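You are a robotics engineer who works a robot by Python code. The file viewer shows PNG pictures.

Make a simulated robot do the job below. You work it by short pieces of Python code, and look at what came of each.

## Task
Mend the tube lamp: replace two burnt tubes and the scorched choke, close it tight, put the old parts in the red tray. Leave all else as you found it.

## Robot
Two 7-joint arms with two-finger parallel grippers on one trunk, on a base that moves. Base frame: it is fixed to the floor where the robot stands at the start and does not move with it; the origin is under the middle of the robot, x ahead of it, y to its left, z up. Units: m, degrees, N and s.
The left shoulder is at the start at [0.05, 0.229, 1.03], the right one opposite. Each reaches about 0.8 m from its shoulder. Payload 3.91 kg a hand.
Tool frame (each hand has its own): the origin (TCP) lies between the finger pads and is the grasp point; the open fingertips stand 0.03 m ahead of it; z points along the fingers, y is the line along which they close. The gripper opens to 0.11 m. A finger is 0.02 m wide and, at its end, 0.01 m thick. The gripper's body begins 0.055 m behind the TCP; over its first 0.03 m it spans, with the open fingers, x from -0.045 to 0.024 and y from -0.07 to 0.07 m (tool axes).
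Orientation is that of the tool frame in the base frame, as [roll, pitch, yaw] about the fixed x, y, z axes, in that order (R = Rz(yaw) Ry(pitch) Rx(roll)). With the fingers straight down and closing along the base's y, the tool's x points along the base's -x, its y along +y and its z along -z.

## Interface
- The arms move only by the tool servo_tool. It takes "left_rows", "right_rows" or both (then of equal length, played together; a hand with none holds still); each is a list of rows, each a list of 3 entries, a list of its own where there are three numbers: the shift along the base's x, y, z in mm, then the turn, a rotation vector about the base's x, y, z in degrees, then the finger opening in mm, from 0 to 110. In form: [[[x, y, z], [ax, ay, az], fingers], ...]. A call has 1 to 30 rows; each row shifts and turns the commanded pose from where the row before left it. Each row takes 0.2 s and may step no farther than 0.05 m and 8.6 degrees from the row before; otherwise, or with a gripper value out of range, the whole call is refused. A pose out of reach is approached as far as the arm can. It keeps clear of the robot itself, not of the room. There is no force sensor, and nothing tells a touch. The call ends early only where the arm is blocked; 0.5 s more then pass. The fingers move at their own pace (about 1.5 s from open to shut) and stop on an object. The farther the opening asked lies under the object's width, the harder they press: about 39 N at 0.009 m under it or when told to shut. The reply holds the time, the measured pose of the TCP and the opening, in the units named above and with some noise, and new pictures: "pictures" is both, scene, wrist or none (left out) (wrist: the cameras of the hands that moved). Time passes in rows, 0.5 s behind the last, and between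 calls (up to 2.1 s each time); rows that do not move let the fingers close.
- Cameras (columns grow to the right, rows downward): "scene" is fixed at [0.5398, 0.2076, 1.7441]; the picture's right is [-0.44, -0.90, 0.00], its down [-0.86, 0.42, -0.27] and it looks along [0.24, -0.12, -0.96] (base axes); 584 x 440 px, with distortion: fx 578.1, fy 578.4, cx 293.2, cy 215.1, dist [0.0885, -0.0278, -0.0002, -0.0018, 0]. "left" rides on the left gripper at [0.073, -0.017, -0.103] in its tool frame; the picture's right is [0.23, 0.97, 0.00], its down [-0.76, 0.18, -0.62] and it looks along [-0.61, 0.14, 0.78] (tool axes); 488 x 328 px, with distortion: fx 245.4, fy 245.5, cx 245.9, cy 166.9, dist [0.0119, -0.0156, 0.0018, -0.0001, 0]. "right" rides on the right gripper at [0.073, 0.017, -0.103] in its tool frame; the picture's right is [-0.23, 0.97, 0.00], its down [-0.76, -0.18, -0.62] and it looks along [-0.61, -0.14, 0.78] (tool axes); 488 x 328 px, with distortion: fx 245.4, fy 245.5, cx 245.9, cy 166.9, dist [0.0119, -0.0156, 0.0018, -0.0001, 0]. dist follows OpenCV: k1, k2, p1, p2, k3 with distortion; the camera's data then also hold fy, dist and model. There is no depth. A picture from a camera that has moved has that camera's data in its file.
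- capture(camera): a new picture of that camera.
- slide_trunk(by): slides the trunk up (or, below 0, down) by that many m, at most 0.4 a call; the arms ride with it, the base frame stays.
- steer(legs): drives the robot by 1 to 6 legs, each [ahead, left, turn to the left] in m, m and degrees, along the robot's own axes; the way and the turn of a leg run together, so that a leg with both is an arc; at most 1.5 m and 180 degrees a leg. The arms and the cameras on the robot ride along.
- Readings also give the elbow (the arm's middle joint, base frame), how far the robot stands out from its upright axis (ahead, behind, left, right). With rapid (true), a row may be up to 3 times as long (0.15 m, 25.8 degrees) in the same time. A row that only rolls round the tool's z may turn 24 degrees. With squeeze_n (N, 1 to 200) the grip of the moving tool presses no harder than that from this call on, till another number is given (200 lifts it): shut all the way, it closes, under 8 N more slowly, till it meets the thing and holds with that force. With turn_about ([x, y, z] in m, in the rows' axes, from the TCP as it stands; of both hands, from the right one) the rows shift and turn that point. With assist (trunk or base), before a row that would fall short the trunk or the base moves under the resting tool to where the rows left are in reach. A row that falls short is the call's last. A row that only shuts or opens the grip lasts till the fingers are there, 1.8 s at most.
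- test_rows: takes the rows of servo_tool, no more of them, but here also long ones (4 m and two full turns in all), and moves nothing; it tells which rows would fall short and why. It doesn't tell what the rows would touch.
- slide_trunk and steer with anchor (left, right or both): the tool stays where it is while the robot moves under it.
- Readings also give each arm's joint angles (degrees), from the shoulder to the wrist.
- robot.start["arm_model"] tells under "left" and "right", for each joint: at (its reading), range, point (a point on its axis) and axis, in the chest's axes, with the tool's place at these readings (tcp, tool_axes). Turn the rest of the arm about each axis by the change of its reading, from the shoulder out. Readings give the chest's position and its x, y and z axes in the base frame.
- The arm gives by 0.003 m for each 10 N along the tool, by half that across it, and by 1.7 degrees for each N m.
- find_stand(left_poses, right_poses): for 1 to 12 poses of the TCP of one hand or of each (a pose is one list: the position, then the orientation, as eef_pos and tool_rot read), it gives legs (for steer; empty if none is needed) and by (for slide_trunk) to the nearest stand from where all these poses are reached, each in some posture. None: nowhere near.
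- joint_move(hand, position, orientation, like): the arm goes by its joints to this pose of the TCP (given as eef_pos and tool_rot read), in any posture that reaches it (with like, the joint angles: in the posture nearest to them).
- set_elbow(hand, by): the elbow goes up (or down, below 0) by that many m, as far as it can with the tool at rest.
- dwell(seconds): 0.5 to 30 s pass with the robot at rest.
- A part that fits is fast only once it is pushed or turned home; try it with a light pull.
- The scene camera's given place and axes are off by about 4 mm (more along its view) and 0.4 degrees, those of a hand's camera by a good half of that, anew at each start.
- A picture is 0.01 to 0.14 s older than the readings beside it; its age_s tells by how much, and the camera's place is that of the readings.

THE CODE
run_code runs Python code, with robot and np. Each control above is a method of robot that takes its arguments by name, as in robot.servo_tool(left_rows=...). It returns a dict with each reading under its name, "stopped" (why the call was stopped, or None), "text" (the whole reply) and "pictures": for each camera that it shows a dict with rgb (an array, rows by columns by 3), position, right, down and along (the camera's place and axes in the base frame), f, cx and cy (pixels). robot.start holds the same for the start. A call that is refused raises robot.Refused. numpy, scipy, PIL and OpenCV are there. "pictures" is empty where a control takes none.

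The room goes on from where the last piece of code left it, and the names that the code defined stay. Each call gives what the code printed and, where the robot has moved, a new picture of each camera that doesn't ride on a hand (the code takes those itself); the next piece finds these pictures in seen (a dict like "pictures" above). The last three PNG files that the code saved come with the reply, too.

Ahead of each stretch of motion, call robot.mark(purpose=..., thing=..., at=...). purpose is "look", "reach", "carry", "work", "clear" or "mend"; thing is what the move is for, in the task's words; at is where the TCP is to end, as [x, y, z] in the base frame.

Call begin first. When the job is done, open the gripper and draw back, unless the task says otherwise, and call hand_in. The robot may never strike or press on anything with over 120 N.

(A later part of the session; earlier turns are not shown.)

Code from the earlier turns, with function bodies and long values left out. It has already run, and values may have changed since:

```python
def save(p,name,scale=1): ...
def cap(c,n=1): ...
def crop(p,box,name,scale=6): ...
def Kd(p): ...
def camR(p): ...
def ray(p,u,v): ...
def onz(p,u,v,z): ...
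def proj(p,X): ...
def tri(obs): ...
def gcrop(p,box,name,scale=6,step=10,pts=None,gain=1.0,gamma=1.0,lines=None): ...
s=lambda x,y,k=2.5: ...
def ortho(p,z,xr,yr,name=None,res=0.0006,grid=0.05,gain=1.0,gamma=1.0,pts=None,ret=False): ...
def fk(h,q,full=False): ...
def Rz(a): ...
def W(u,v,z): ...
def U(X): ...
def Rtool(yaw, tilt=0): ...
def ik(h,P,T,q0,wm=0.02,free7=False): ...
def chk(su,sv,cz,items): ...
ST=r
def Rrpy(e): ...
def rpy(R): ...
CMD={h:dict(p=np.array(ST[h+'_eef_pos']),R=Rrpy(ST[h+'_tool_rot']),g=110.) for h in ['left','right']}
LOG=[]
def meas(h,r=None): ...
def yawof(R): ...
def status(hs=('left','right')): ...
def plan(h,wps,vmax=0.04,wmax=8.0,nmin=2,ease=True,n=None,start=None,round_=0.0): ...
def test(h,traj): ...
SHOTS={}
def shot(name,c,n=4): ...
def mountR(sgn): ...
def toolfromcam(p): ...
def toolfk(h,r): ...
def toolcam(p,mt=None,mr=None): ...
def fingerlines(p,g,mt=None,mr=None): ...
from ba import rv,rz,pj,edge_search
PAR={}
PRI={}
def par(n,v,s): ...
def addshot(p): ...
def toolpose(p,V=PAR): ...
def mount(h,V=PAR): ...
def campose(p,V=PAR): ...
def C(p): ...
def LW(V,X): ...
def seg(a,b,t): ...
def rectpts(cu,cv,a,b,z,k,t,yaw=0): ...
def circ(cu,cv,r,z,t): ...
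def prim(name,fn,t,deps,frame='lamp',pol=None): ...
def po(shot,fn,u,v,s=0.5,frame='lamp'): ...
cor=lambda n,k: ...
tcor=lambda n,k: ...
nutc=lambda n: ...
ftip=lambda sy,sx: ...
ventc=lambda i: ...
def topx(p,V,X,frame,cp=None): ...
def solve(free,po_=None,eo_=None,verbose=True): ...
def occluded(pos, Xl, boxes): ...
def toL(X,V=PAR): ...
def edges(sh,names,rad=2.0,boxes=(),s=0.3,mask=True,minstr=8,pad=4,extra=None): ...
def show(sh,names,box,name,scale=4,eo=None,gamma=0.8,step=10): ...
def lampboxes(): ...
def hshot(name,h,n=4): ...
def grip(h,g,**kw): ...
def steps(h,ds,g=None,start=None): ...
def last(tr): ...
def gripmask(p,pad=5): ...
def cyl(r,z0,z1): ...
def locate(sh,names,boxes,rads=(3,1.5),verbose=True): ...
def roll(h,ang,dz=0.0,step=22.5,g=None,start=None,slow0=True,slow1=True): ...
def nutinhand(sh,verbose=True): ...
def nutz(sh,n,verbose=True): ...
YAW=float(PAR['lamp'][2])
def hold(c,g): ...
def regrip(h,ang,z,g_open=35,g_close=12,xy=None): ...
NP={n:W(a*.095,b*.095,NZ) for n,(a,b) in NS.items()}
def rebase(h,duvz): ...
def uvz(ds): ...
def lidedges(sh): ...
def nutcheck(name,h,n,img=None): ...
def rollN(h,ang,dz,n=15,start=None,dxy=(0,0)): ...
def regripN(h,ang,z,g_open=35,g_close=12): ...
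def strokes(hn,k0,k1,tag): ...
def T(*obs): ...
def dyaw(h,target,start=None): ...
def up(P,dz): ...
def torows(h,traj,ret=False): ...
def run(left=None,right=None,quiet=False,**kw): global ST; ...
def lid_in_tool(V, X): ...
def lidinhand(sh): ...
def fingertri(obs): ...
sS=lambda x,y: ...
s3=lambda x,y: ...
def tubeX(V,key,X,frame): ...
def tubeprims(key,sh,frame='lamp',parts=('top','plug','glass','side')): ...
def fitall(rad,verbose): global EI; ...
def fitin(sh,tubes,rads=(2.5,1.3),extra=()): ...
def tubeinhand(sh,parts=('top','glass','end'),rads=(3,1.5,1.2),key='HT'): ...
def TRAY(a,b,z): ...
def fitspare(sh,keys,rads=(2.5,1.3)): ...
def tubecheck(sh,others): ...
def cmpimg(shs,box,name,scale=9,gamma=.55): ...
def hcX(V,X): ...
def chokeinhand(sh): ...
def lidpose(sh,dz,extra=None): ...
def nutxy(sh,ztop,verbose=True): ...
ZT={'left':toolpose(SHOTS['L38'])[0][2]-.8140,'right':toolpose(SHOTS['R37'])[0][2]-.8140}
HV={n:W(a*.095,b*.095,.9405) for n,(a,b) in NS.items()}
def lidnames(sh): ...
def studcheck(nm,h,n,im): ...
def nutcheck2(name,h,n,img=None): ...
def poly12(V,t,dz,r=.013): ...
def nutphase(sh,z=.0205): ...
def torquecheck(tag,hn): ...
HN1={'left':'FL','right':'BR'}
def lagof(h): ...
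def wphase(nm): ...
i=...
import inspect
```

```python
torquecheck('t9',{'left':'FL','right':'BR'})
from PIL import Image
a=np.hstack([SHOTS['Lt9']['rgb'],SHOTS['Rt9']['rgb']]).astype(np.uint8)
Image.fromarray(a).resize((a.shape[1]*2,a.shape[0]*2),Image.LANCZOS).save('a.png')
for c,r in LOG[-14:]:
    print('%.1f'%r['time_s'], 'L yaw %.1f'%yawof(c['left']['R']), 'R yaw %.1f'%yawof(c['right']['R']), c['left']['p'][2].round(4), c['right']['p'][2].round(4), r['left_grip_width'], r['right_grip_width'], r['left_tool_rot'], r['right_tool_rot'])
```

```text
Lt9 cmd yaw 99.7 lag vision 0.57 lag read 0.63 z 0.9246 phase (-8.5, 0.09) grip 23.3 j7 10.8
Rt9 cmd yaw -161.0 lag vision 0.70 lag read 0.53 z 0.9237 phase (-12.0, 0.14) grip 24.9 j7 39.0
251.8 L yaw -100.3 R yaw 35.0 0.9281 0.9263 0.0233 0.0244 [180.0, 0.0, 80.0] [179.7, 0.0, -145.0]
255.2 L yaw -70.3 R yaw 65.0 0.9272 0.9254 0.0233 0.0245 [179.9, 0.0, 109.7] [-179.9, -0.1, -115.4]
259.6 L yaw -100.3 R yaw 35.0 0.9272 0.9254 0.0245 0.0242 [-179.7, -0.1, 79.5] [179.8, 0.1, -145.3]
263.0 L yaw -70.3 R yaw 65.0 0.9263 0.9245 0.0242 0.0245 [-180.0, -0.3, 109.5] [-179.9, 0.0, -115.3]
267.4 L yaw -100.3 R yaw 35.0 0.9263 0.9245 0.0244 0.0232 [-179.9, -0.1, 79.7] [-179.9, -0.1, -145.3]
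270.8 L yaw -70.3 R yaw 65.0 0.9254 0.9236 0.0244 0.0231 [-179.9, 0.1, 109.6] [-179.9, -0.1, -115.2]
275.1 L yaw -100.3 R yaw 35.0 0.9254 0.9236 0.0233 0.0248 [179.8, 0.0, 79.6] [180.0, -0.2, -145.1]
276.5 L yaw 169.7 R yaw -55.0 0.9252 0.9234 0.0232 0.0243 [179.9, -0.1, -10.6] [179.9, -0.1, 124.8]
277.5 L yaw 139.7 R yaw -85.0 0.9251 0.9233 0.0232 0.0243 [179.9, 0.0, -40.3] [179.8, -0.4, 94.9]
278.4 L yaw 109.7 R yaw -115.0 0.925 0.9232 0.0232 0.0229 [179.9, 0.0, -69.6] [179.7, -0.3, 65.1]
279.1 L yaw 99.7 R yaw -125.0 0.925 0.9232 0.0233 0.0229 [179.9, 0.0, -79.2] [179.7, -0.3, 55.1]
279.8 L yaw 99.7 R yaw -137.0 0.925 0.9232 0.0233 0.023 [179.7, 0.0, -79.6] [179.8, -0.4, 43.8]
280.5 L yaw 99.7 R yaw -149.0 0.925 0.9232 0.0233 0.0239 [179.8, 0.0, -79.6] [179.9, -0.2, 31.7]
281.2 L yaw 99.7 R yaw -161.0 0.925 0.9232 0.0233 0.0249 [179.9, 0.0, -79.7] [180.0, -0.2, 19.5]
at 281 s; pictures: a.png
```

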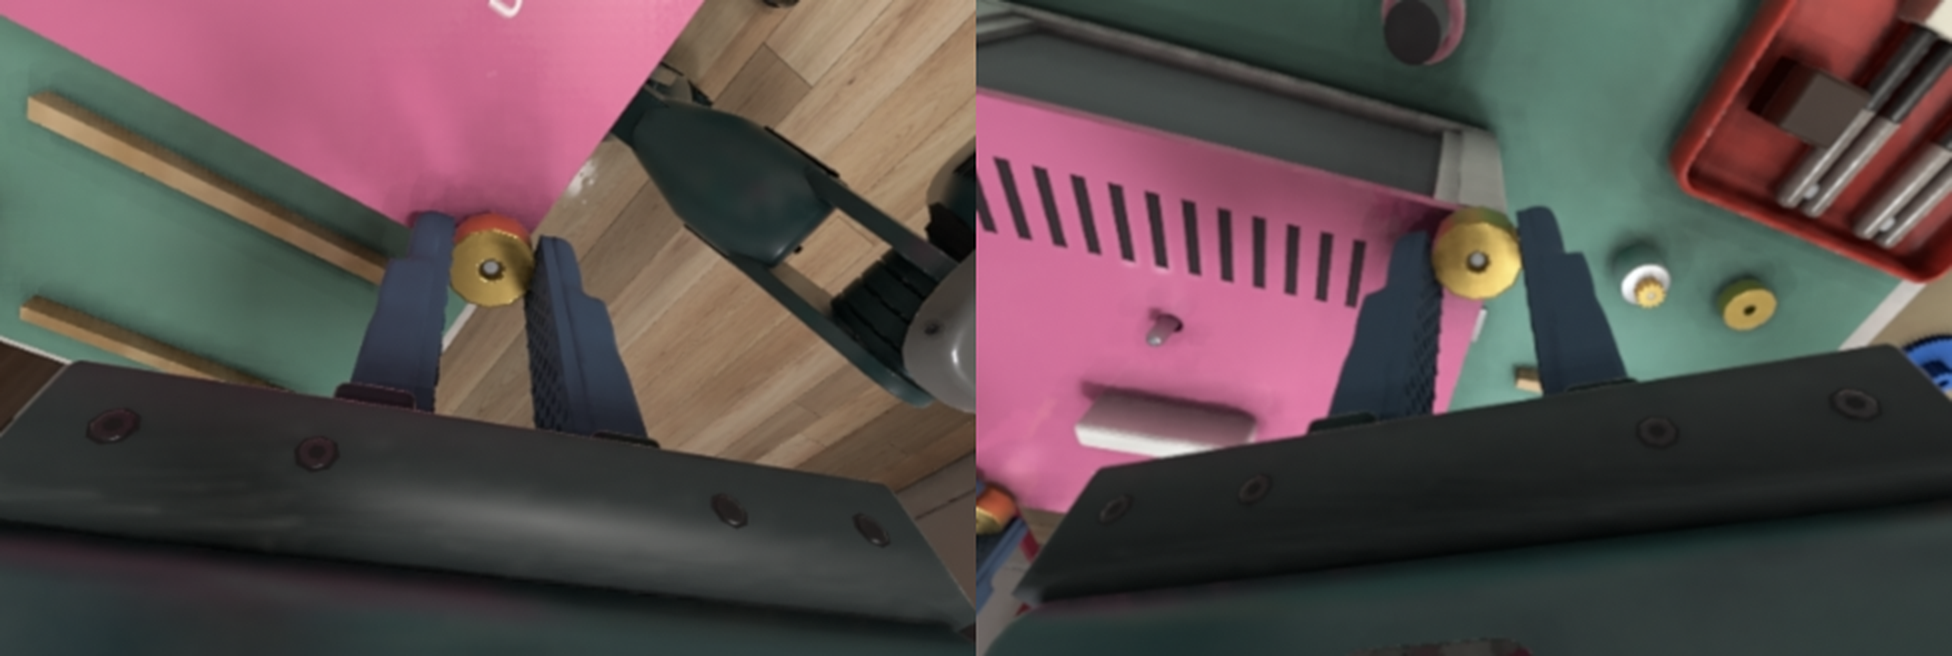

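```python
print('before',wphase('Lt9'))
robot.mark(purpose='work',thing='front left nut',at=[float(x) for x in CMD['left']['p']])
run(left=rollN('left',-14,0,n=2))
torquecheck('t10',{'left':'FL'}); print(wphase('Lt10'))
```

```text
before 18.7
left t=281.8 pos [0.5768 0.1949 0.9239] uvz [-0.0936  0.0948  0.9239] yaw 86.7 d(mm,uvz) [ 0.9  1.  -1.1] drot [0.11 0.09 1.03] grip 24.2 q [120.0, 50.6, -101.1, 136.4, -68.1, 85.3, -2.1]
Lt10 cmd yaw 85.7 lag vision 1.17 lag read 1.03 z 0.9244 phase (12.5, 0.13) grip 24.2 j7 -2.1
14.3
at 282 s; pictures: scene
```

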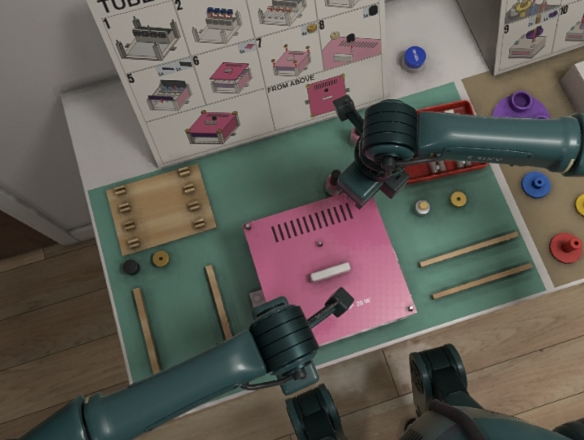

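```python
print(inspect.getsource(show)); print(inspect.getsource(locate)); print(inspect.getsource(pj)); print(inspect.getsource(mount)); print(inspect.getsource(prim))
print([k for k in PRI]); print({k:np.round(v,4) for k,v in PAR.items() if len(np.atleast_1d(v))<8})
print(NP,HV,ZT)
for c,r in LOG[-26:-14]:
    print('%.1f'%r['time_s'], 'L yaw %.1f'%yawof(c['left']['R']), 'R yaw %.1f'%yawof(c['right']['R']), U(c['left']['p']).round(4), U(c['right']['p']).round(4), c['left']['g'], r['left_grip_width'], r['right_grip_width'])
```

```text
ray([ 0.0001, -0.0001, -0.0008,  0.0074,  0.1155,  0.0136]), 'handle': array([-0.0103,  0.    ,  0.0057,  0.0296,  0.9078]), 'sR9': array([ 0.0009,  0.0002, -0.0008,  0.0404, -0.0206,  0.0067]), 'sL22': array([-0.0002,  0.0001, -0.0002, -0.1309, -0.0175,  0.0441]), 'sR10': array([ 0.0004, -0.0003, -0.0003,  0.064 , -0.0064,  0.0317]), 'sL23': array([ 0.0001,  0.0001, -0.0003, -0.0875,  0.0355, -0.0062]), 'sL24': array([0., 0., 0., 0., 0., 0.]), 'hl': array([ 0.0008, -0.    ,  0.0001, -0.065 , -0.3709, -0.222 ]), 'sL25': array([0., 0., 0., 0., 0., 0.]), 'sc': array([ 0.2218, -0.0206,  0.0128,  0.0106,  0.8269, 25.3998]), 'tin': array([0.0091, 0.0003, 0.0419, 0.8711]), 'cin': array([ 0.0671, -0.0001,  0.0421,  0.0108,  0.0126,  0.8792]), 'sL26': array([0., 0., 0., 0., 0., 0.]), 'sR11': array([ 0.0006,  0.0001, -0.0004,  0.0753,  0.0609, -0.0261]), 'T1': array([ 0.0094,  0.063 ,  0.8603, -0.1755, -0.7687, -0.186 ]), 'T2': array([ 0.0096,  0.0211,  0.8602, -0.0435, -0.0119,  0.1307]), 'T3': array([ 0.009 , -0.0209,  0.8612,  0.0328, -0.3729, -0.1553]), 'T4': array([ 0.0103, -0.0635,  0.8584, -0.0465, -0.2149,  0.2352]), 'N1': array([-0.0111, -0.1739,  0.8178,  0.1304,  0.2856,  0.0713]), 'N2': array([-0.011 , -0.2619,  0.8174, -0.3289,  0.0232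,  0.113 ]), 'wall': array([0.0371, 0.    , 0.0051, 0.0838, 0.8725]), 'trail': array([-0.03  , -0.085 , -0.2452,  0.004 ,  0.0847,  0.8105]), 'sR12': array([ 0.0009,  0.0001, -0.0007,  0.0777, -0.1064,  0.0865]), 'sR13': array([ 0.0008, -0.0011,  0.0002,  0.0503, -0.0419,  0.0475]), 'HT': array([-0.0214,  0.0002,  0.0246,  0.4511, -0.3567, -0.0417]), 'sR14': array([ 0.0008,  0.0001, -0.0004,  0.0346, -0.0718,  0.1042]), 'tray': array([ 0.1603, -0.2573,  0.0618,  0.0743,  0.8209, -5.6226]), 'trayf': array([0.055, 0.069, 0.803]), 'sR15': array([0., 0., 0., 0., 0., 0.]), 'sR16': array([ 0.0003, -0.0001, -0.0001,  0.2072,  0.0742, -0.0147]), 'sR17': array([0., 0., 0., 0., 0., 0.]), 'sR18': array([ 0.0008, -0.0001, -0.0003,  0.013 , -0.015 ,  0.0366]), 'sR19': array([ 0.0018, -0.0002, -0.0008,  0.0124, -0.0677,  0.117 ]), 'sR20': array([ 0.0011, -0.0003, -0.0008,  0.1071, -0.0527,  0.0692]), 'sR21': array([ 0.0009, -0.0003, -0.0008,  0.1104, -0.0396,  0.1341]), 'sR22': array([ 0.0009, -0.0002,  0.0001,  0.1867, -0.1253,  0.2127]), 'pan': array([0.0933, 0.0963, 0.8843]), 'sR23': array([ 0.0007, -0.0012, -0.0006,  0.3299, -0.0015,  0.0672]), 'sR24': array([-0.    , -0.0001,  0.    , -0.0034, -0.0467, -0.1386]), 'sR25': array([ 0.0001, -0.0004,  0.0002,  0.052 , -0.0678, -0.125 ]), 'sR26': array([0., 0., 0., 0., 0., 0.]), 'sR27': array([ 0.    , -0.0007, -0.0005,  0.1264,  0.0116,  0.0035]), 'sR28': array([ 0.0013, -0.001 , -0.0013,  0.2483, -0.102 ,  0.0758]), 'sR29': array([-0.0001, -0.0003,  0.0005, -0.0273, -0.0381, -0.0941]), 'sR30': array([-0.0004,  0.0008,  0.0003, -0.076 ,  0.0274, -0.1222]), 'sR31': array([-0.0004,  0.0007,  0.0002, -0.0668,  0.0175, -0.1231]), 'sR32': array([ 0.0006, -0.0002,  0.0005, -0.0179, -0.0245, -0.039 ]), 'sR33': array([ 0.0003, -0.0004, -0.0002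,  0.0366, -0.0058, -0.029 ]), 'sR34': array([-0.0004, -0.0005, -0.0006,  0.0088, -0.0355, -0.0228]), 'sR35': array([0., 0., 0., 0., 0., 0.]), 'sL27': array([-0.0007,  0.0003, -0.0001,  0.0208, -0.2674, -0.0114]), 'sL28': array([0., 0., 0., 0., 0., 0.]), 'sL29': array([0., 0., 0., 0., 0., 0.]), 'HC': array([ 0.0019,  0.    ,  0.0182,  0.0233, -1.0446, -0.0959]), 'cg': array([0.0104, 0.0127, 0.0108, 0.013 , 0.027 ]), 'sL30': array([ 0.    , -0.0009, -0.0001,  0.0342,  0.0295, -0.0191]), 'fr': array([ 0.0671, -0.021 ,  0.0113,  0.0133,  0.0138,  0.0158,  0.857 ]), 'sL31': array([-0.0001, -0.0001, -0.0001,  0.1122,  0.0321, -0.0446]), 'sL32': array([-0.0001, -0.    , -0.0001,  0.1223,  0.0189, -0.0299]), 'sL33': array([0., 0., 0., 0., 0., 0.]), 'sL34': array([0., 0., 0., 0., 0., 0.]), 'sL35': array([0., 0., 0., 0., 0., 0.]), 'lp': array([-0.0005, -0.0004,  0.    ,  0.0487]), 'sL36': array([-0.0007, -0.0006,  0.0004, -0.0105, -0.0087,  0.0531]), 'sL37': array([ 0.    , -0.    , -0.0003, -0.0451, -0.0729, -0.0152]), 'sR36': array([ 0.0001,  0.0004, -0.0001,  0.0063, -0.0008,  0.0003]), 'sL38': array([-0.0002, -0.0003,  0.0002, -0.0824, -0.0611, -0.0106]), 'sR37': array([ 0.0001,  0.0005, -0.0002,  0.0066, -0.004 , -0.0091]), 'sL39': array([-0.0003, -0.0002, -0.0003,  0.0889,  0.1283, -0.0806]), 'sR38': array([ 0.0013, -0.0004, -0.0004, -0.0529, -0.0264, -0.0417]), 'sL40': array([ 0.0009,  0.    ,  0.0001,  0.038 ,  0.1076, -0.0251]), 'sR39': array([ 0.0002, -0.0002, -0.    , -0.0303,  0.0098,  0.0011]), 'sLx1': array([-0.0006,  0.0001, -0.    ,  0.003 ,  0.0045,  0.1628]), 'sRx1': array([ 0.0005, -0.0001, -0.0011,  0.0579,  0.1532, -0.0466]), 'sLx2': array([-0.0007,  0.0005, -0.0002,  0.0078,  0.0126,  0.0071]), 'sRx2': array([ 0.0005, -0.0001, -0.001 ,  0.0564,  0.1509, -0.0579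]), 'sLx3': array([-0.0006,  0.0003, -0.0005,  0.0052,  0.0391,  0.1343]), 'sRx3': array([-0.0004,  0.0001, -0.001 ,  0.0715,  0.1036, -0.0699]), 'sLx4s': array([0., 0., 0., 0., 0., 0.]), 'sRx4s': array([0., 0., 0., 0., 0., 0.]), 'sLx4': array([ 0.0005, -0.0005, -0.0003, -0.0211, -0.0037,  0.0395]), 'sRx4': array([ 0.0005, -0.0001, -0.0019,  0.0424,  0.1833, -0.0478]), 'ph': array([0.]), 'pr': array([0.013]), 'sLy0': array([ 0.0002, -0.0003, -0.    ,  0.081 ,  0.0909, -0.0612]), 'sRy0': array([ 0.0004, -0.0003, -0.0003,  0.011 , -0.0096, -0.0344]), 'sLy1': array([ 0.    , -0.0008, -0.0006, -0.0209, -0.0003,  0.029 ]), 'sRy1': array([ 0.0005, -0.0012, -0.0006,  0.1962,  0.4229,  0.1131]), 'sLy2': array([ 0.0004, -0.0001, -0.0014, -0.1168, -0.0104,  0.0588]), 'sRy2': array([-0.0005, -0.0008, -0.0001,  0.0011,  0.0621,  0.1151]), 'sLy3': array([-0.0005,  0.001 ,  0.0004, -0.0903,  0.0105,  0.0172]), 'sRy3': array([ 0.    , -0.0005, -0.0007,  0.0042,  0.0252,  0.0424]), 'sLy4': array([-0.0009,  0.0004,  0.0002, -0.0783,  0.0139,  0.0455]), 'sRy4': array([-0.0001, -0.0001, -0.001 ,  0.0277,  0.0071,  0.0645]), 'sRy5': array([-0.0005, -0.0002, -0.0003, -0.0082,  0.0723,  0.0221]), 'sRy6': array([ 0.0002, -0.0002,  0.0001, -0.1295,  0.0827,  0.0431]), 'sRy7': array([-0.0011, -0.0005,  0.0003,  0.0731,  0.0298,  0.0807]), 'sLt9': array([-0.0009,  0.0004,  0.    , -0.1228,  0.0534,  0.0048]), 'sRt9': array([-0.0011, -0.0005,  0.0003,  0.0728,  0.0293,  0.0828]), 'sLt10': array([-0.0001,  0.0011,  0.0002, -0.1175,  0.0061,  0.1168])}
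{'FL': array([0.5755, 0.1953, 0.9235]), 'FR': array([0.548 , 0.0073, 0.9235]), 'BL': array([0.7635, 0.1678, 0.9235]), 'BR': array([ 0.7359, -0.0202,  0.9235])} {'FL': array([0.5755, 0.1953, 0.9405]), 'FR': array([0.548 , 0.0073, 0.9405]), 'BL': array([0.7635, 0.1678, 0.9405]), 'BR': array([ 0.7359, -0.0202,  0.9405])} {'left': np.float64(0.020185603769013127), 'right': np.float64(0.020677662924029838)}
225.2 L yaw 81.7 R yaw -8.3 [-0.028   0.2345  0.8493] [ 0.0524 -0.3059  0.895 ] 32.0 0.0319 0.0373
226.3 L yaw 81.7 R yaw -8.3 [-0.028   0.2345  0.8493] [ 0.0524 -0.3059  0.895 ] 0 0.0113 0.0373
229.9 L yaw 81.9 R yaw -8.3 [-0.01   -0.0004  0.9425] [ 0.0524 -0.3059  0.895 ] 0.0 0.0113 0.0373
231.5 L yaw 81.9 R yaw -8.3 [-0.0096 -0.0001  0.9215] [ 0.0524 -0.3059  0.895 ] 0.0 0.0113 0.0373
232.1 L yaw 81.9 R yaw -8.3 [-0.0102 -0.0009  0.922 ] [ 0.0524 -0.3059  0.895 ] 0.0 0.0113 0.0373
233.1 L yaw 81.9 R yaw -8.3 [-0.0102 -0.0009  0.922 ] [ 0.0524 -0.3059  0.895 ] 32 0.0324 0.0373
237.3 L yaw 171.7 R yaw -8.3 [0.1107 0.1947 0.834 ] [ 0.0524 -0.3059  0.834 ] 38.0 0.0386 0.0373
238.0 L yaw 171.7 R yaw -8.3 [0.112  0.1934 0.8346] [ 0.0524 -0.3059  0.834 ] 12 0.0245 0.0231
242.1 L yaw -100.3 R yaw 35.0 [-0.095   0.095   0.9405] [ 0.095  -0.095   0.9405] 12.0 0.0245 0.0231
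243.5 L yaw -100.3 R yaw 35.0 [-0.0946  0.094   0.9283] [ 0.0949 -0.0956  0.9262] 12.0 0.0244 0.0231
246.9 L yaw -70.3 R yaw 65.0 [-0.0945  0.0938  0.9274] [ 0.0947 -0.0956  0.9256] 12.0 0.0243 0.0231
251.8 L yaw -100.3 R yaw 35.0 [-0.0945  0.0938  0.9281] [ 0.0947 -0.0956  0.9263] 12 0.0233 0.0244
at 282 s; pictures: none, as the robot has not moved
```

```python
p=shot('S60','scene',6); addshot(p) if False else None
def sline(X): return proj(p,np.array([W(*x) for x in X]))
print([k for k in SHOTS if k.startswith('S')])
```

```text
['S0', 'S1', 'S2', 'S3', 'S4', 'S5', 'S6', 'S7', 'S8', 'S60']
at 282 s; pictures: none, as the robot has not moved
```

```python
p=SHOTS['S60']; t=np.linspace(0,1,33)
Ls=[topx(p,PAR,circ(.1105,.2452,.0128,.814,t),'lamp'),topx(p,PAR,circ(.111,.295,.012,.817,t),'lamp'),topx(p,PAR,circ(.0545,-.2555,.0128,.814,t),'lamp')]
gcrop(p,(110,235,190,290),'a.png',10,0,lines=Ls,gamma=.8)
gcrop(p,(405,175,485,230),'b.png',10,0,lines=Ls,gamma=.8)
```

```text
at 282 s; pictures: a.png, b.png
```

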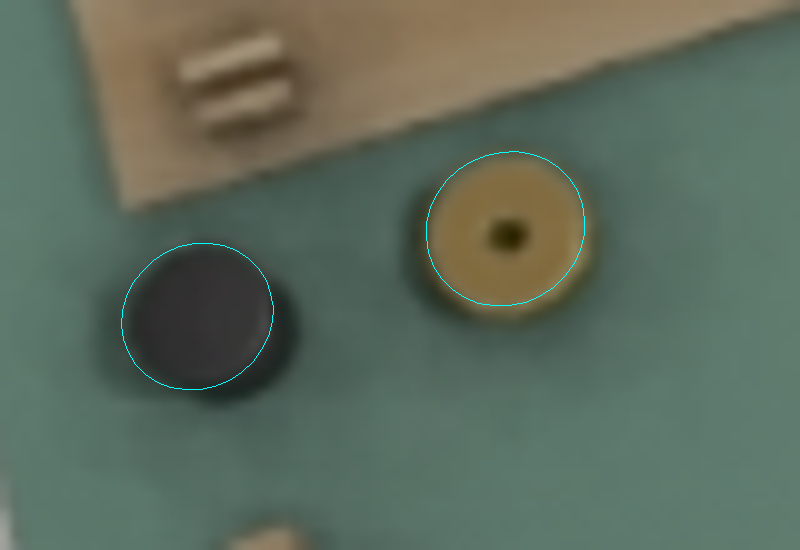

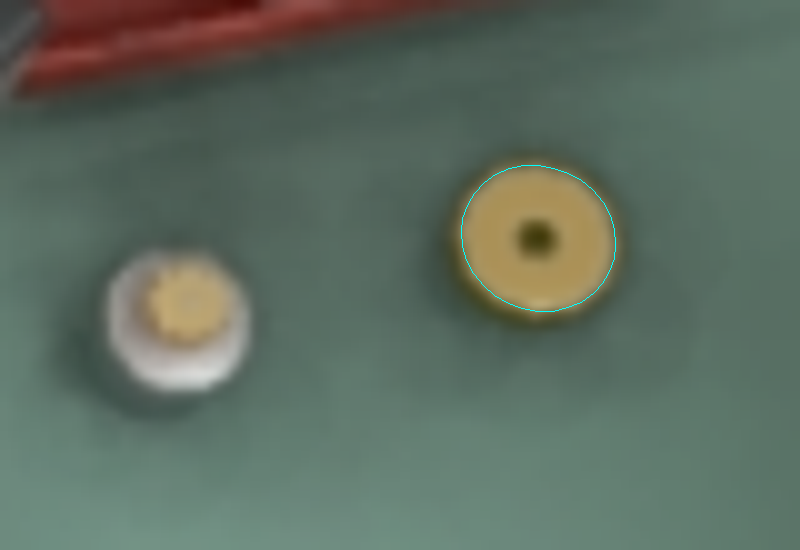

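```python
cL=CMD['left'];cR=CMD['right']
oL=hold(cL,38); oR=hold(cR,38)
dL=dyaw('left',YAW+180); dR=dyaw('right',YAW); print(dL,dR)
uL=U(cL['p']);uR=U(cR['p'])
tL=oL+plan('left',[(W(uL[0],uL[1],.955),0,38),(W(-.03,.15,.955),dL*.3,38),(W(.1105,.2452,.885),dL*.7,38),(W(.1105,.2452,.834),0,38)],vmax=.04,wmax=18,n=15,start=last(oL),round_=.5)
tR=oR+plan('right',[(W(uR[0],uR[1],.955),0,38),(W(.075,-.17,.95),dR*.45,38),(W(.0545,-.2555,.885),dR*.55,38),(W(.0545,-.2555,.834),0,38)],vmax=.04,wmax=18,n=15,start=last(oR),round_=.5)
for a,b in zip(tL,tR): print(U(a[0]).round(3),'%.0f'%yawof(a[1]),'|',U(b[0]).round(3),'%.0f'%yawof(b[1]))
r=robot.test_rows(left_rows=torows('left',tL),right_rows=torows('right',tR)); print(r['text'])
```

```text
86.0 152.70000000000016
[-0.095  0.094  0.925] 86 | [ 0.095 -0.096  0.923] -161
[-0.095  0.094  0.938] 86 | [ 0.095 -0.096  0.939] -161
[-0.086  0.101  0.953] 88 | [ 0.093 -0.103  0.954] -154
[-0.069  0.116  0.955] 96 | [ 0.089 -0.118  0.954] -140
[-0.049  0.133  0.955] 104 | [ 0.085 -0.133  0.952] -126
[-0.03   0.149  0.953] 112 | [ 0.081 -0.148  0.951] -112
[-0.01   0.163  0.945] 120 | [ 0.077 -0.163  0.95 ] -99
[0.01  0.177 0.935] 128 | [ 0.073 -0.178  0.944] -85
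[0.029 0.19  0.925] 137 | [ 0.07  -0.192  0.933] -71
[0.049 0.204 0.916] 145 | [ 0.066 -0.206  0.922] -57
[0.069 0.217 0.906] 154 | [ 0.063 -0.221  0.912] -43
[0.088 0.23  0.896] 162 | [ 0.059 -0.235  0.901] -29
[0.105 0.241 0.883] 171 | [ 0.056 -0.249  0.889] -15
[0.11  0.245 0.862] 172 | [ 0.055 -0.255  0.868] -8
[0.11  0.245 0.843] 172 | [ 0.055 -0.256  0.845] -8
[0.11  0.245 0.834] 172 | [ 0.055 -0.256  0.834] -8
every row is in reach
at 282 s; pictures: scene
```

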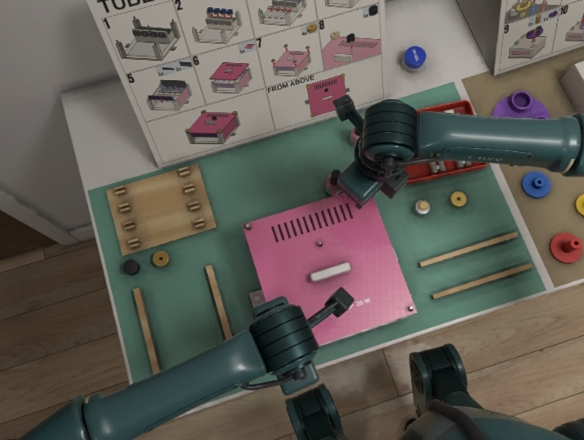

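```python
robot.mark(purpose='clear',thing='the two tightened nuts',at=[float(x) for x in CMD['left']['p']])
run(left=oL,right=oR,quiet=True)
print(ST['left_grip_width'],ST['right_grip_width'])
robot.mark(purpose='reach',thing='the last two nuts',at=[float(x) for x in W(.1105,.2452,.834)])
run(left=tL[1:],right=tR[1:],rapid=True)
for h,nm in (('left','L41'),('right','R41')):
    hshot(nm,h,6)
    zt=U(CMD[h]['p'])[2]-.8140
    e=nutxy(nm,zt)
    show(nm,['hn_all'],(150,50,350,220),nm[0]+'.png',4,e,step=0)
```

```text
0.0382 0.0378
left t=286.4 pos [0.7994 0.314  0.8339] uvz [0.1094 0.2449 0.8339] yaw 171.5 d(mm,uvz) [-1.1 -0.3 -0.1] drot [ 0.38 -0.16 -0.17] grip 38.2 q [108.1, 52.6, -116.8, 91.9, -79.6, 77.7, 35.2]
right t=286.4 pos [ 0.6729 -0.1721  0.8342] uvz [ 0.0546 -0.2544  0.8342] yaw -8.5 d(mm,uvz) [0.1 1.1 0.2] drot [ 0.28 -0.14 -0.17] grip 37.8 q [92.2, 47.4, -93.8, 108.5, -89.2, 87.2, -118.5]
L41 nut in hand mm [-0.53  1.01 12.71 20.04]
R41 nut in hand mm [ 0.33 -0.15 12.87 19.97]
at 286 s; pictures: scene, L.png, R.png
```

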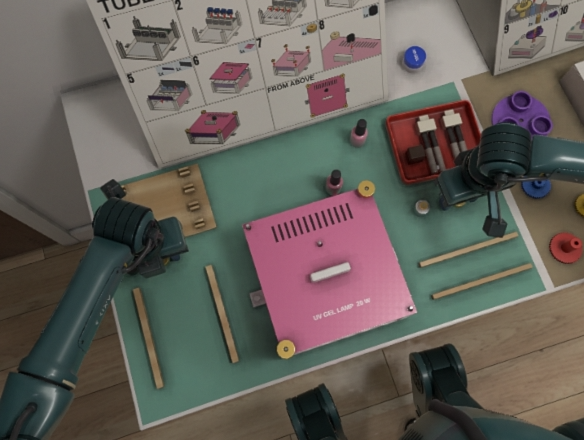

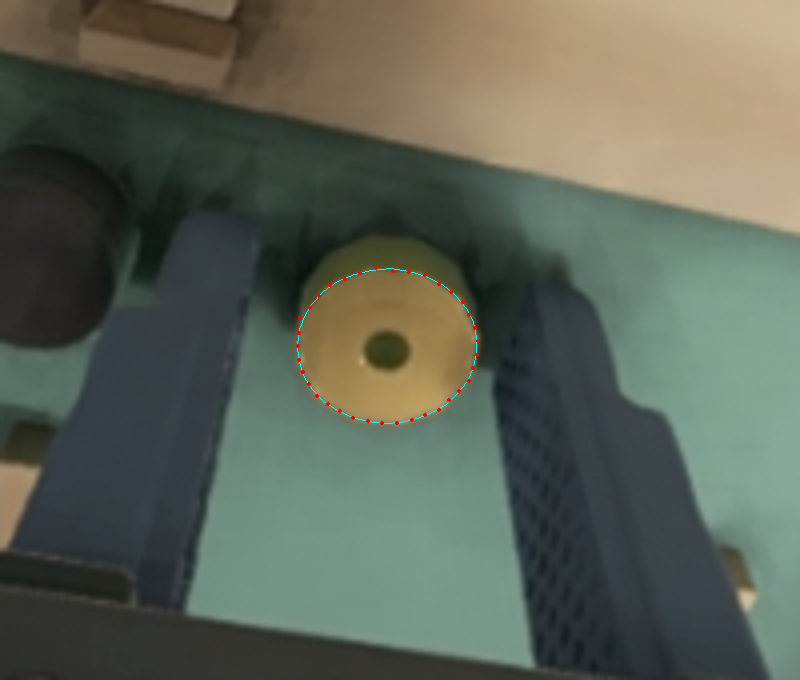

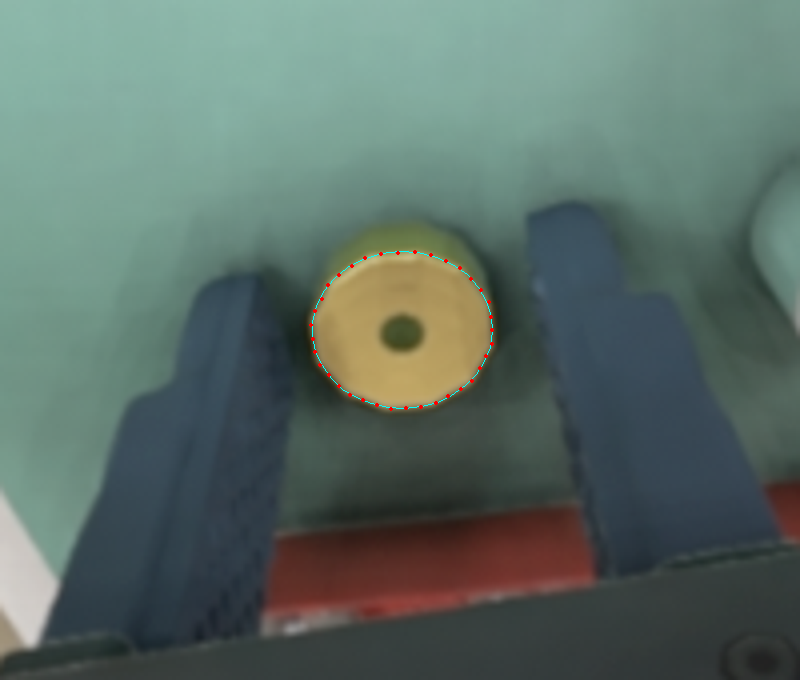

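```python
robot.mark(purpose='reach',thing='the last two nuts',at=[float(x) for x in CMD['left']['p']])
run(left=hold(CMD['left'],12),right=hold(CMD['right'],12))
for h,nm in (('left','L42'),('right','R42')):
    p=hshot(nm,h,6); ZT[h]=U(CMD[h]['p'])[2]-.8140; nutxy(nm,ZT[h])
dL=286-(YAW+180); dR=69.6-YAW
tL=plan('left',[(W(.1105,.2452,.875),0,12),(W(.102,.17,.957),dL*.55,12),(W(.095,.095,.957),dL*.45,12),(HV['BL'],0,12)],vmax=.04,wmax=18,n=13,round_=.6)
tR=plan('right',[(W(.0545,-.2555,.885),0,12),(W(-.02,-.175,.957),dR*.5,12),(W(-.095,-.095,.957),dR*.5,12),(HV['FR'],0,12)],vmax=.04,wmax=18,n=13,round_=.6)
for a,b in zip(tL,tR): print(U(a[0]).round(3),'%.0f'%yawof(a[1]),'|',U(b[0]).round(3),'%.0f'%yawof(b[1]))
r=robot.test_rows(left_rows=torows('left',tL),right_rows=torows('right',tR)); print(r['text'])
```

```text
left t=287.2 pos [0.7995 0.3143 0.8341] uvz [0.1094 0.2452 0.8341] yaw 171.5 d(mm,uvz) [-1.1 -0.   0.1] drot [-0.18  0.13 -0.17] grip 24.5 q [108.0, 52.8, -116.6, 91.6, -79.2, 77.7, 34.7]
right t=287.2 pos [ 0.6729 -0.1721  0.8344] uvz [ 0.0546 -0.2544  0.8344] yaw -8.5 d(mm,uvz) [0.1 1.1 0.4] drot [ 0.28 -0.14 -0.17] grip 24.9 q [92.2, 47.4, -93.8, 108.5, -89.2, 87.2, -118.5]
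L42 nut in hand mm [-0.3  -0.1  12.65 20.06]
R42 nut in hand mm [ 0.4   0.32 12.84 19.98]
[0.11  0.245 0.847] 172 | [ 0.055 -0.256  0.847] -8
[0.11  0.242 0.872] 172 | [ 0.053 -0.254  0.873] -8
[0.109 0.231 0.89 ] -177 | [ 0.045 -0.245  0.893] -4
[0.107 0.217 0.906] -164 | [ 0.031 -0.23   0.908] 4
[0.106 0.202 0.922] -152 | [ 0.016 -0.213  0.923] 12
[0.104 0.188 0.938] -140 | [ 0.    -0.197  0.937] 20
[0.102 0.173 0.951] -128 | [-0.015 -0.18   0.95 ] 28
[0.101 0.156 0.957] -116 | [-0.032 -0.162  0.956] 37
[0.099 0.139 0.957] -104 | [-0.05  -0.143  0.957] 46
[0.097 0.121 0.957] -92 | [-0.068 -0.124  0.957] 56
[0.096 0.105 0.955] -80 | [-0.085 -0.106  0.955] 65
[0.095 0.095 0.95 ] -74 | [-0.095 -0.095  0.95 ] 70
[0.095 0.095 0.94 ] -74 | [-0.095 -0.095  0.94 ] 70
every row is in reach
at 287 s; pictures: scene
```

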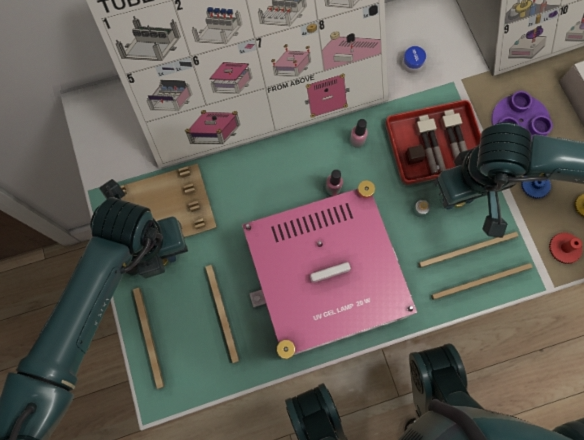

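```python
robot.mark(purpose='carry',thing='the last two nuts',at=[float(x) for x in HV['BL']])
run(left=tL,right=tR,rapid=True)
dl=studcheck('L43','left','BL','L.png'); dr=studcheck('R43','right','FR','R.png')
```

```text
left t=290.4 pos [0.7638 0.1691 0.9403] uvz [0.0951 0.0963 0.9403] yaw -74.1 d(mm,uvz) [ 0.1  1.4 -0.2] drot [ 0.16  0.15 -0.07] grip 24.5 q [124.3, 32.6, -119.3, 93.6, -61.8, 80.4, 165.0]
right t=290.4 pos [0.5472 0.0082 0.9403] uvz [-0.0959 -0.0942  0.9403] yaw 69.6 d(mm,uvz) [-0.9  0.7 -0.2] drot [-0.09  0.03  0.03] grip 24.9 q [102.4, 21.1, -80.0, 122.7, -72.3, 95.8, -154.0]
L43 n 41 tool uvz [0.0946 0.0961 0.9408] vs cmd mm [-0.37  1.11  0.27] [ 0.1   0.09 -0.1 ]
L43 nut in hand mm [-0.29  0.04 12.76 20.02]
 nut foot offset from stud (u,v) mm [-0.3   0.87] z 0.9067
R43 n 15 tool uvz [-0.0962 -0.0944  0.9408] vs cmd mm [-1.24  0.6   0.34] [-0.05  0.09  0.03]
R43 nut in hand mm [-0.2  -0.02 12.3  20.2 ]
 nut foot offset from stud (u,v) mm [-1.21  0.76] z 0.9066
at 290 s; pictures: scene, L.png, R.png
```

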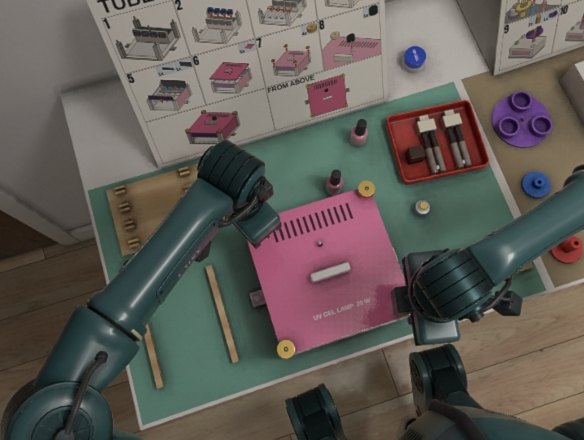

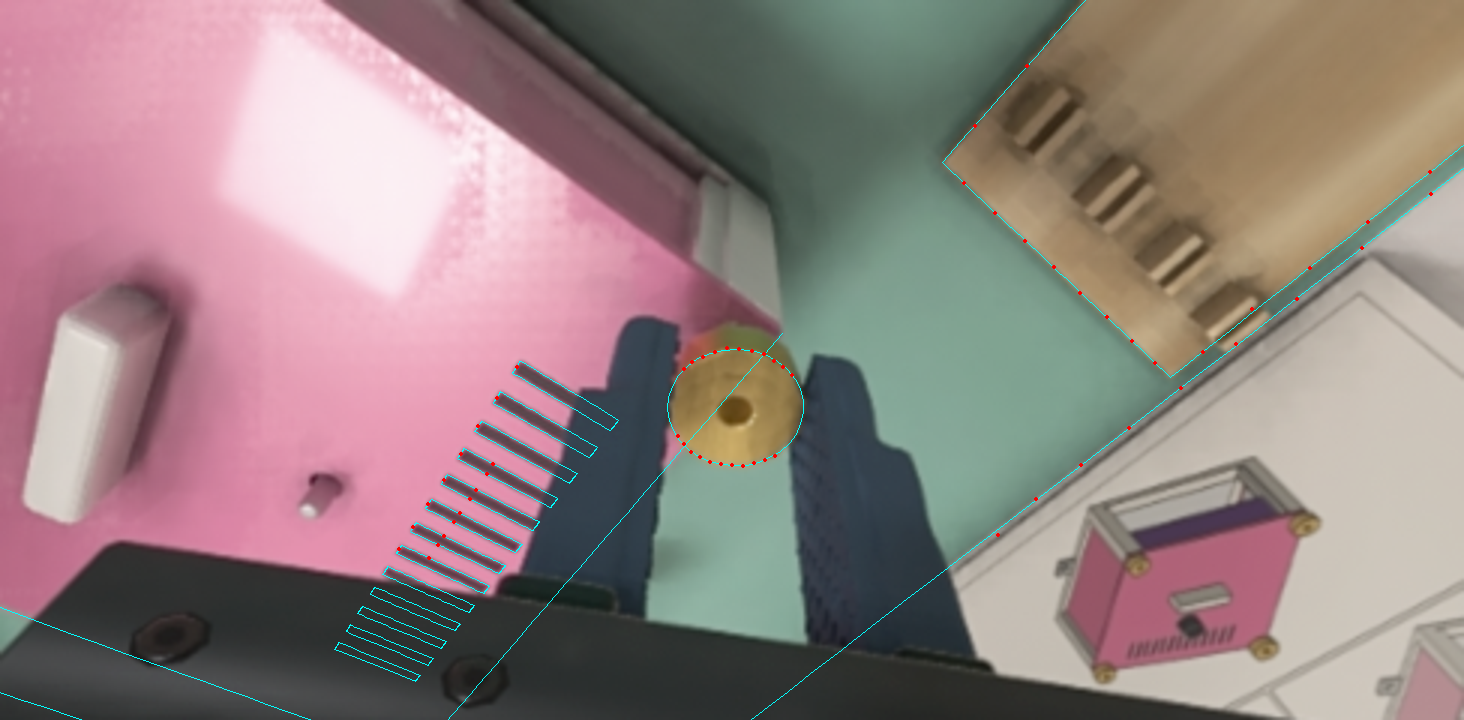

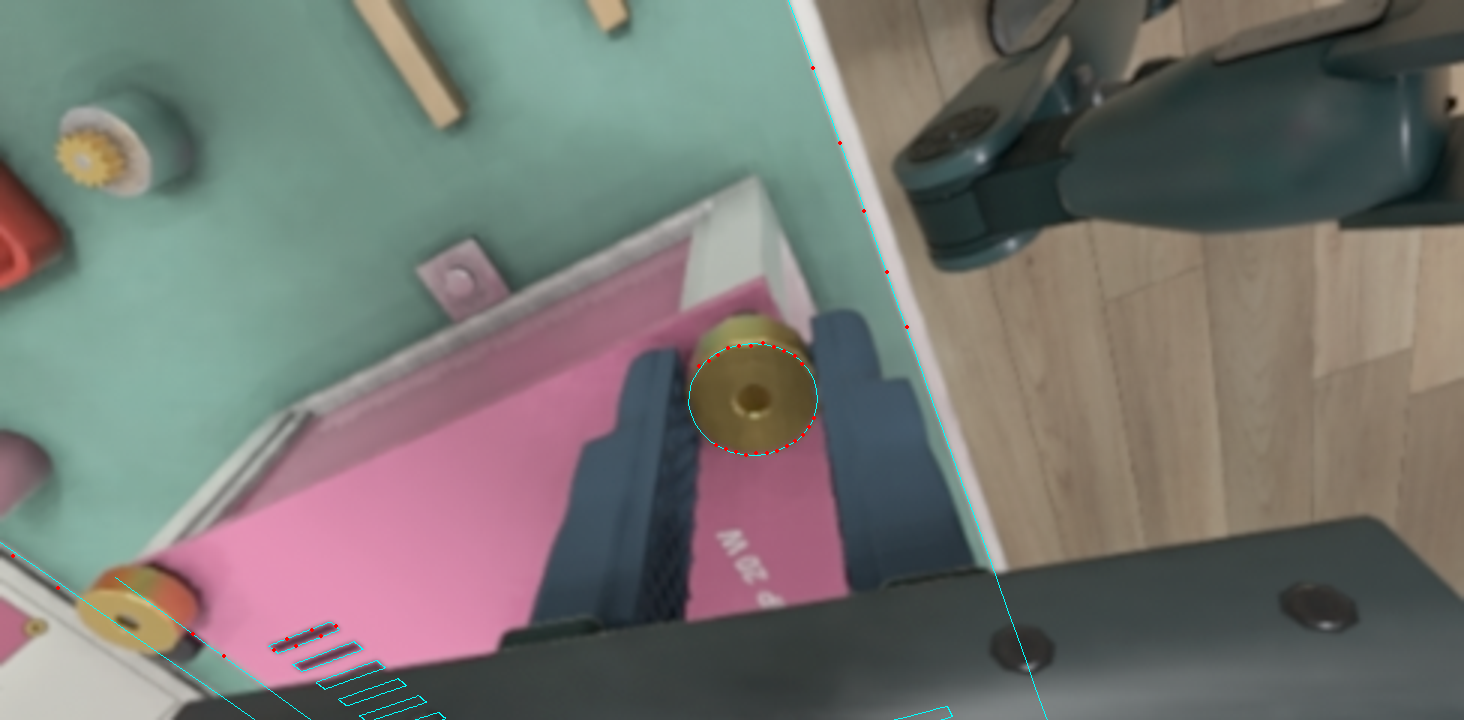

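```python
for c,r in LOG[-22:-8]:
    print('%.1f'%r['time_s'], 'L yaw %.1f'%yawof(c['left']['R']), 'R yaw %.1f'%yawof(c['right']['R']), r['left_joint angles'][6], r['right_joint angles'][6], r['left_eef_pos'][2], r['right_eef_pos'][2])
tL=steps('left',uvz([[.3,-.6,-2.5],[0,0,-4],[0,0,-4],[0,0,-2.5],[0,0,-1.2]]))
tR=steps('right',uvz([[1.3,-.7,-2.5],[0,0,-4],[0,0,-4],[0,0,-2.5],[0,0,-1.1]]))
robot.mark(purpose='carry',thing='the last two nuts',at=[float(x) for x in tL[-1][0]])
run(left=tL,right=tR)
dl=studcheck('L44','left','BL','L.png'); dr=studcheck('R44','right','FR','R.png')
```

```text
242.1 L yaw -100.3 R yaw 35.0 162.9 -155.1 0.9394 0.9427
243.5 L yaw -100.3 R yaw 35.0 163.2 -154.9 0.9285 0.9287
246.9 L yaw -70.3 R yaw 65.0 -156.6 168.8 0.9276 0.9269
251.8 L yaw -100.3 R yaw 35.0 164.2 -155.2 0.927 0.9262
255.2 L yaw -70.3 R yaw 65.0 -156.3 169.5 0.9265 0.9245
259.6 L yaw -100.3 R yaw 35.0 163.5 -154.9 0.927 0.9262
263.0 L yaw -70.3 R yaw 65.0 -156.4 169.5 0.9262 0.9257
267.4 L yaw -100.3 R yaw 35.0 164.5 -154.8 0.9257 0.9254
270.8 L yaw -70.3 R yaw 65.0 -156.2 170.0 0.9255 0.9238
275.1 L yaw -100.3 R yaw 35.0 164.5 -154.9 0.9257 0.9249
276.5 L yaw 169.7 R yaw -55.0 78.6 -65.2 0.9254 0.9241
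277.5 L yaw 139.7 R yaw -85.0 49.3 -35.7 0.9254 0.924
278.4 L yaw 109.7 R yaw -115.0 20.5 -6.1 0.9239 0.9249
279.1 L yaw 99.7 R yaw -125.0 11.3 4.0 0.9239 0.9249
left t=291.6 pos [0.7629 0.1692 0.9279] uvz [0.0942 0.0963 0.9279] yaw -74.2 d(mm,uvz) [-1.   1.9  1.6] drot [ 0.12 -0.07 -0.17] grip 24.5 q [123.5, 32.3, -120.8, 94.3, -62.4, 78.1, 165.2]
right t=291.6 pos [0.548  0.0082 0.929 ] uvz [-0.0951 -0.0941  0.929 ] yaw 69.6 d(mm,uvz) [-1.4  1.6  2.6] drot [-0.06  0.13  0.03] grip 24.3 q [100.9, 21.3, -81.4, 123.4, -74.5, 94.8, -154.1]
L44 n 36 tool uvz [0.0949 0.0954 0.9276] vs cmd mm [-0.34  1.04  1.32] [ 0.1   0.02 -0.14]
L44 nut in hand mm [-0.3  -0.03 12.76 20.02]
 nut foot offset from stud (u,v) mm [0.   0.21] z 0.8936
R44 n 8 tool uvz [-0.095  -0.095   0.9288] vs cmd mm [-1.37  0.69  2.44] [-0.02  0.06  0.02]
R44 nut in hand mm [-0.09  0.01 12.35 20.18]
 nut foot offset from stud (u,v) mm [-0.06  0.05] z 0.8947
at 292 s; pictures: scene, L.png, R.png
```

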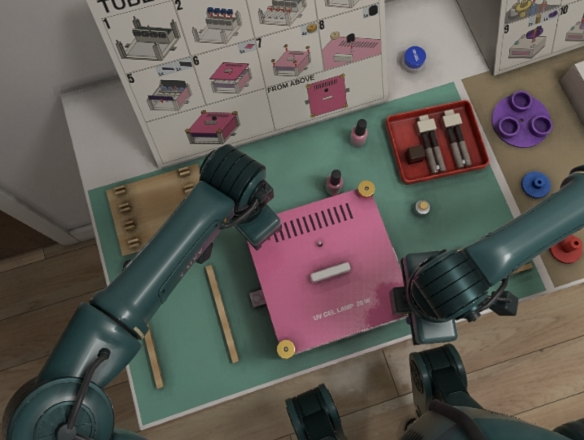

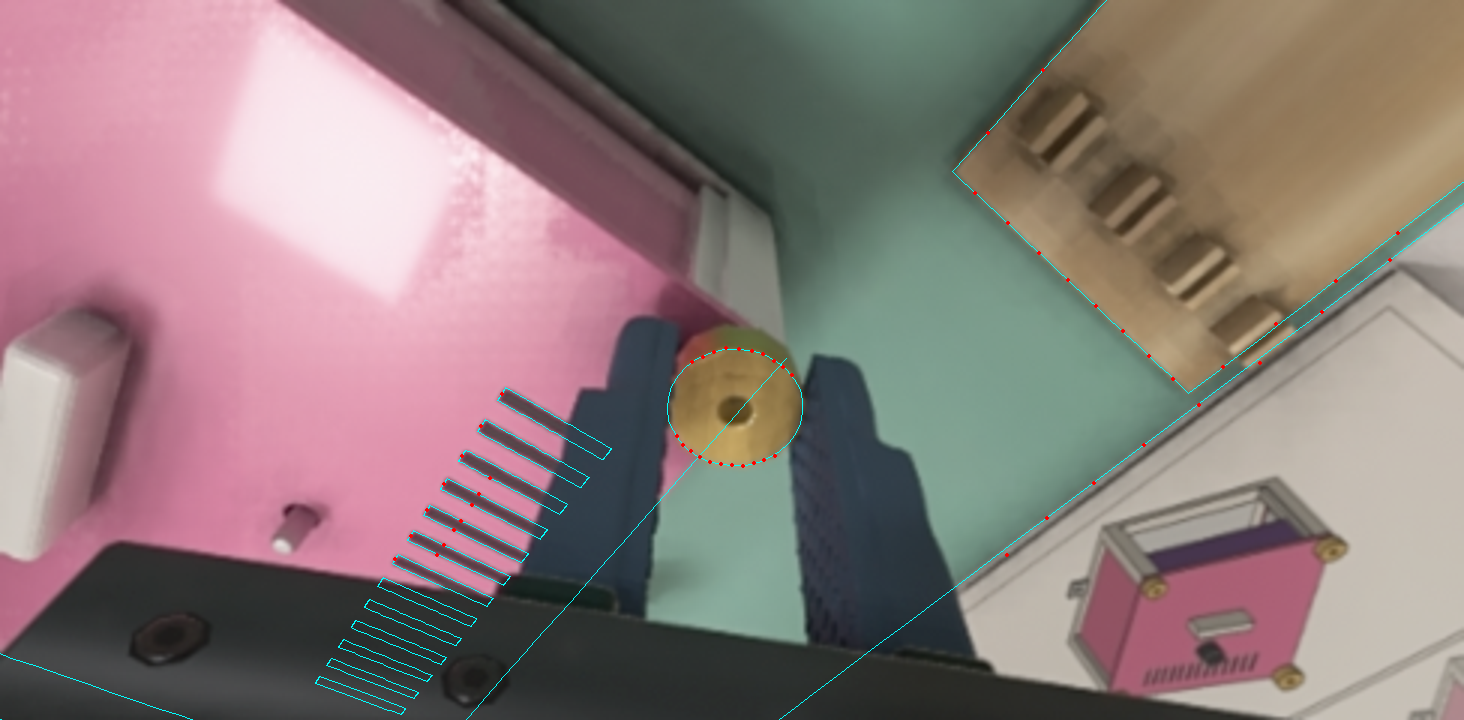

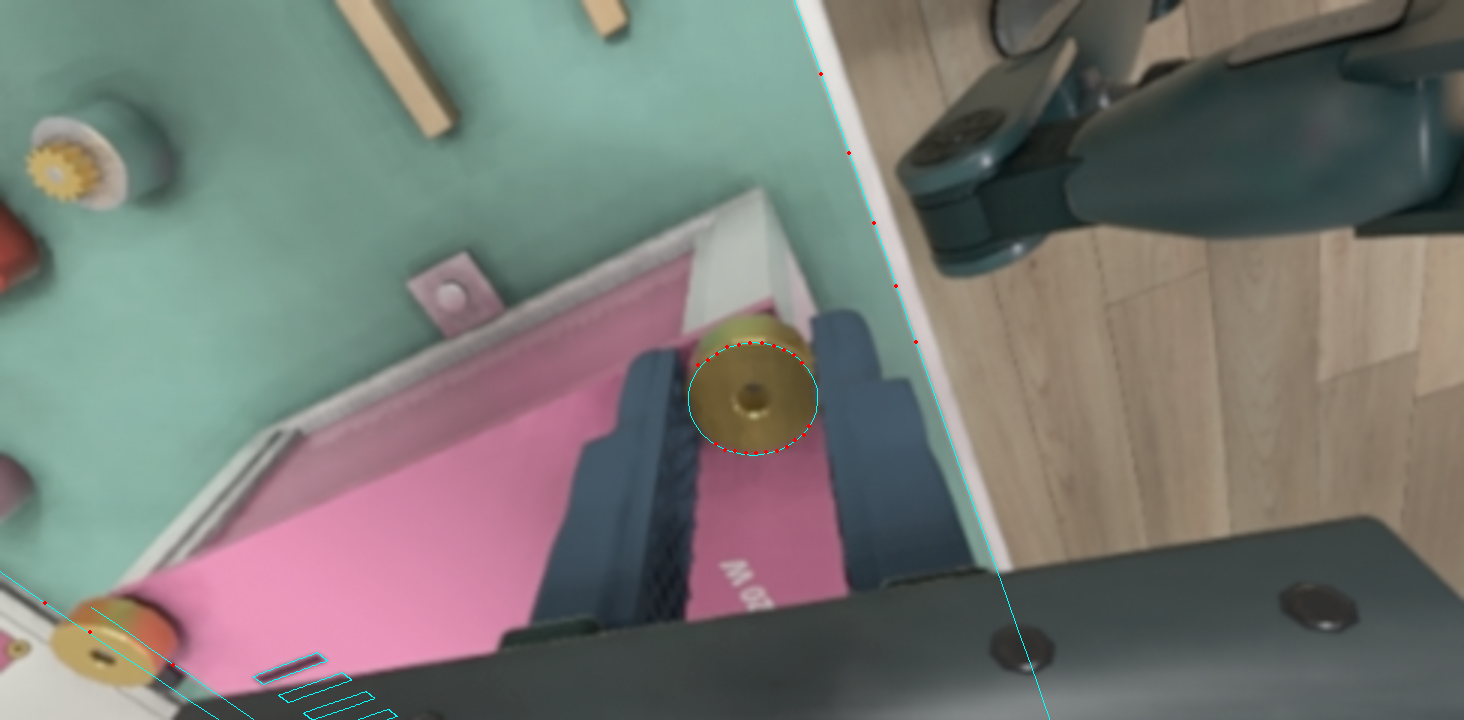

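```python
robot.mark(purpose='work',thing='the last two nuts',at=[float(x) for x in CMD['left']['p']])
run(left=rollN('left',-330,-0.9),right=rollN('right',-330,-0.5))
dl=studcheck('L45','left','BL','L.png'); dr=studcheck('R45','right','FR','R.png')
```

```text
left t=295.2 pos [0.7647 0.1692 0.9262] uvz [0.096  0.0966 0.9262] yaw -44.2 d(mm,uvz) [0.7 2.2 0.8] drot [ 0.07  0.07 -0.17] grip 24.5 q [102.8, 37.3, -92.0, 94.3, -79.3, 95.1, -158.8]
right t=295.2 pos [0.549  0.008  0.9273] uvz [-0.0941 -0.0942  0.9273] yaw 99.3 d(mm,uvz) [-0.4  1.5  1.4] drot [-0.02  0.1  -0.27] grip 24.3 q [143.8, 13.1, -120.3, 123.5, -46.1, 56.6, 154.3]
L45 n 109 tool uvz [0.0948 0.0954 0.9267] vs cmd mm [-0.45  0.99  1.27] [ 0.03  0.1  -0.16]
L45 nut in hand mm [-0.28 -0.   12.76 20.02]
 nut foot offset from stud (u,v) mm [-0.02  0.23] z 0.8927
R45 n 69 tool uvz [-0.0949 -0.0946  0.9276] vs cmd mm [-1.28  1.08  1.7 ] [ 0.07  0.15 -0.11]
R45 nut in hand mm [-0.04  0.03 12.26 20.22]
 nut foot offset from stud (u,v) mm [-0.08  0.42] z 0.8934
at 295 s; pictures: scene, L.png, R.png
```

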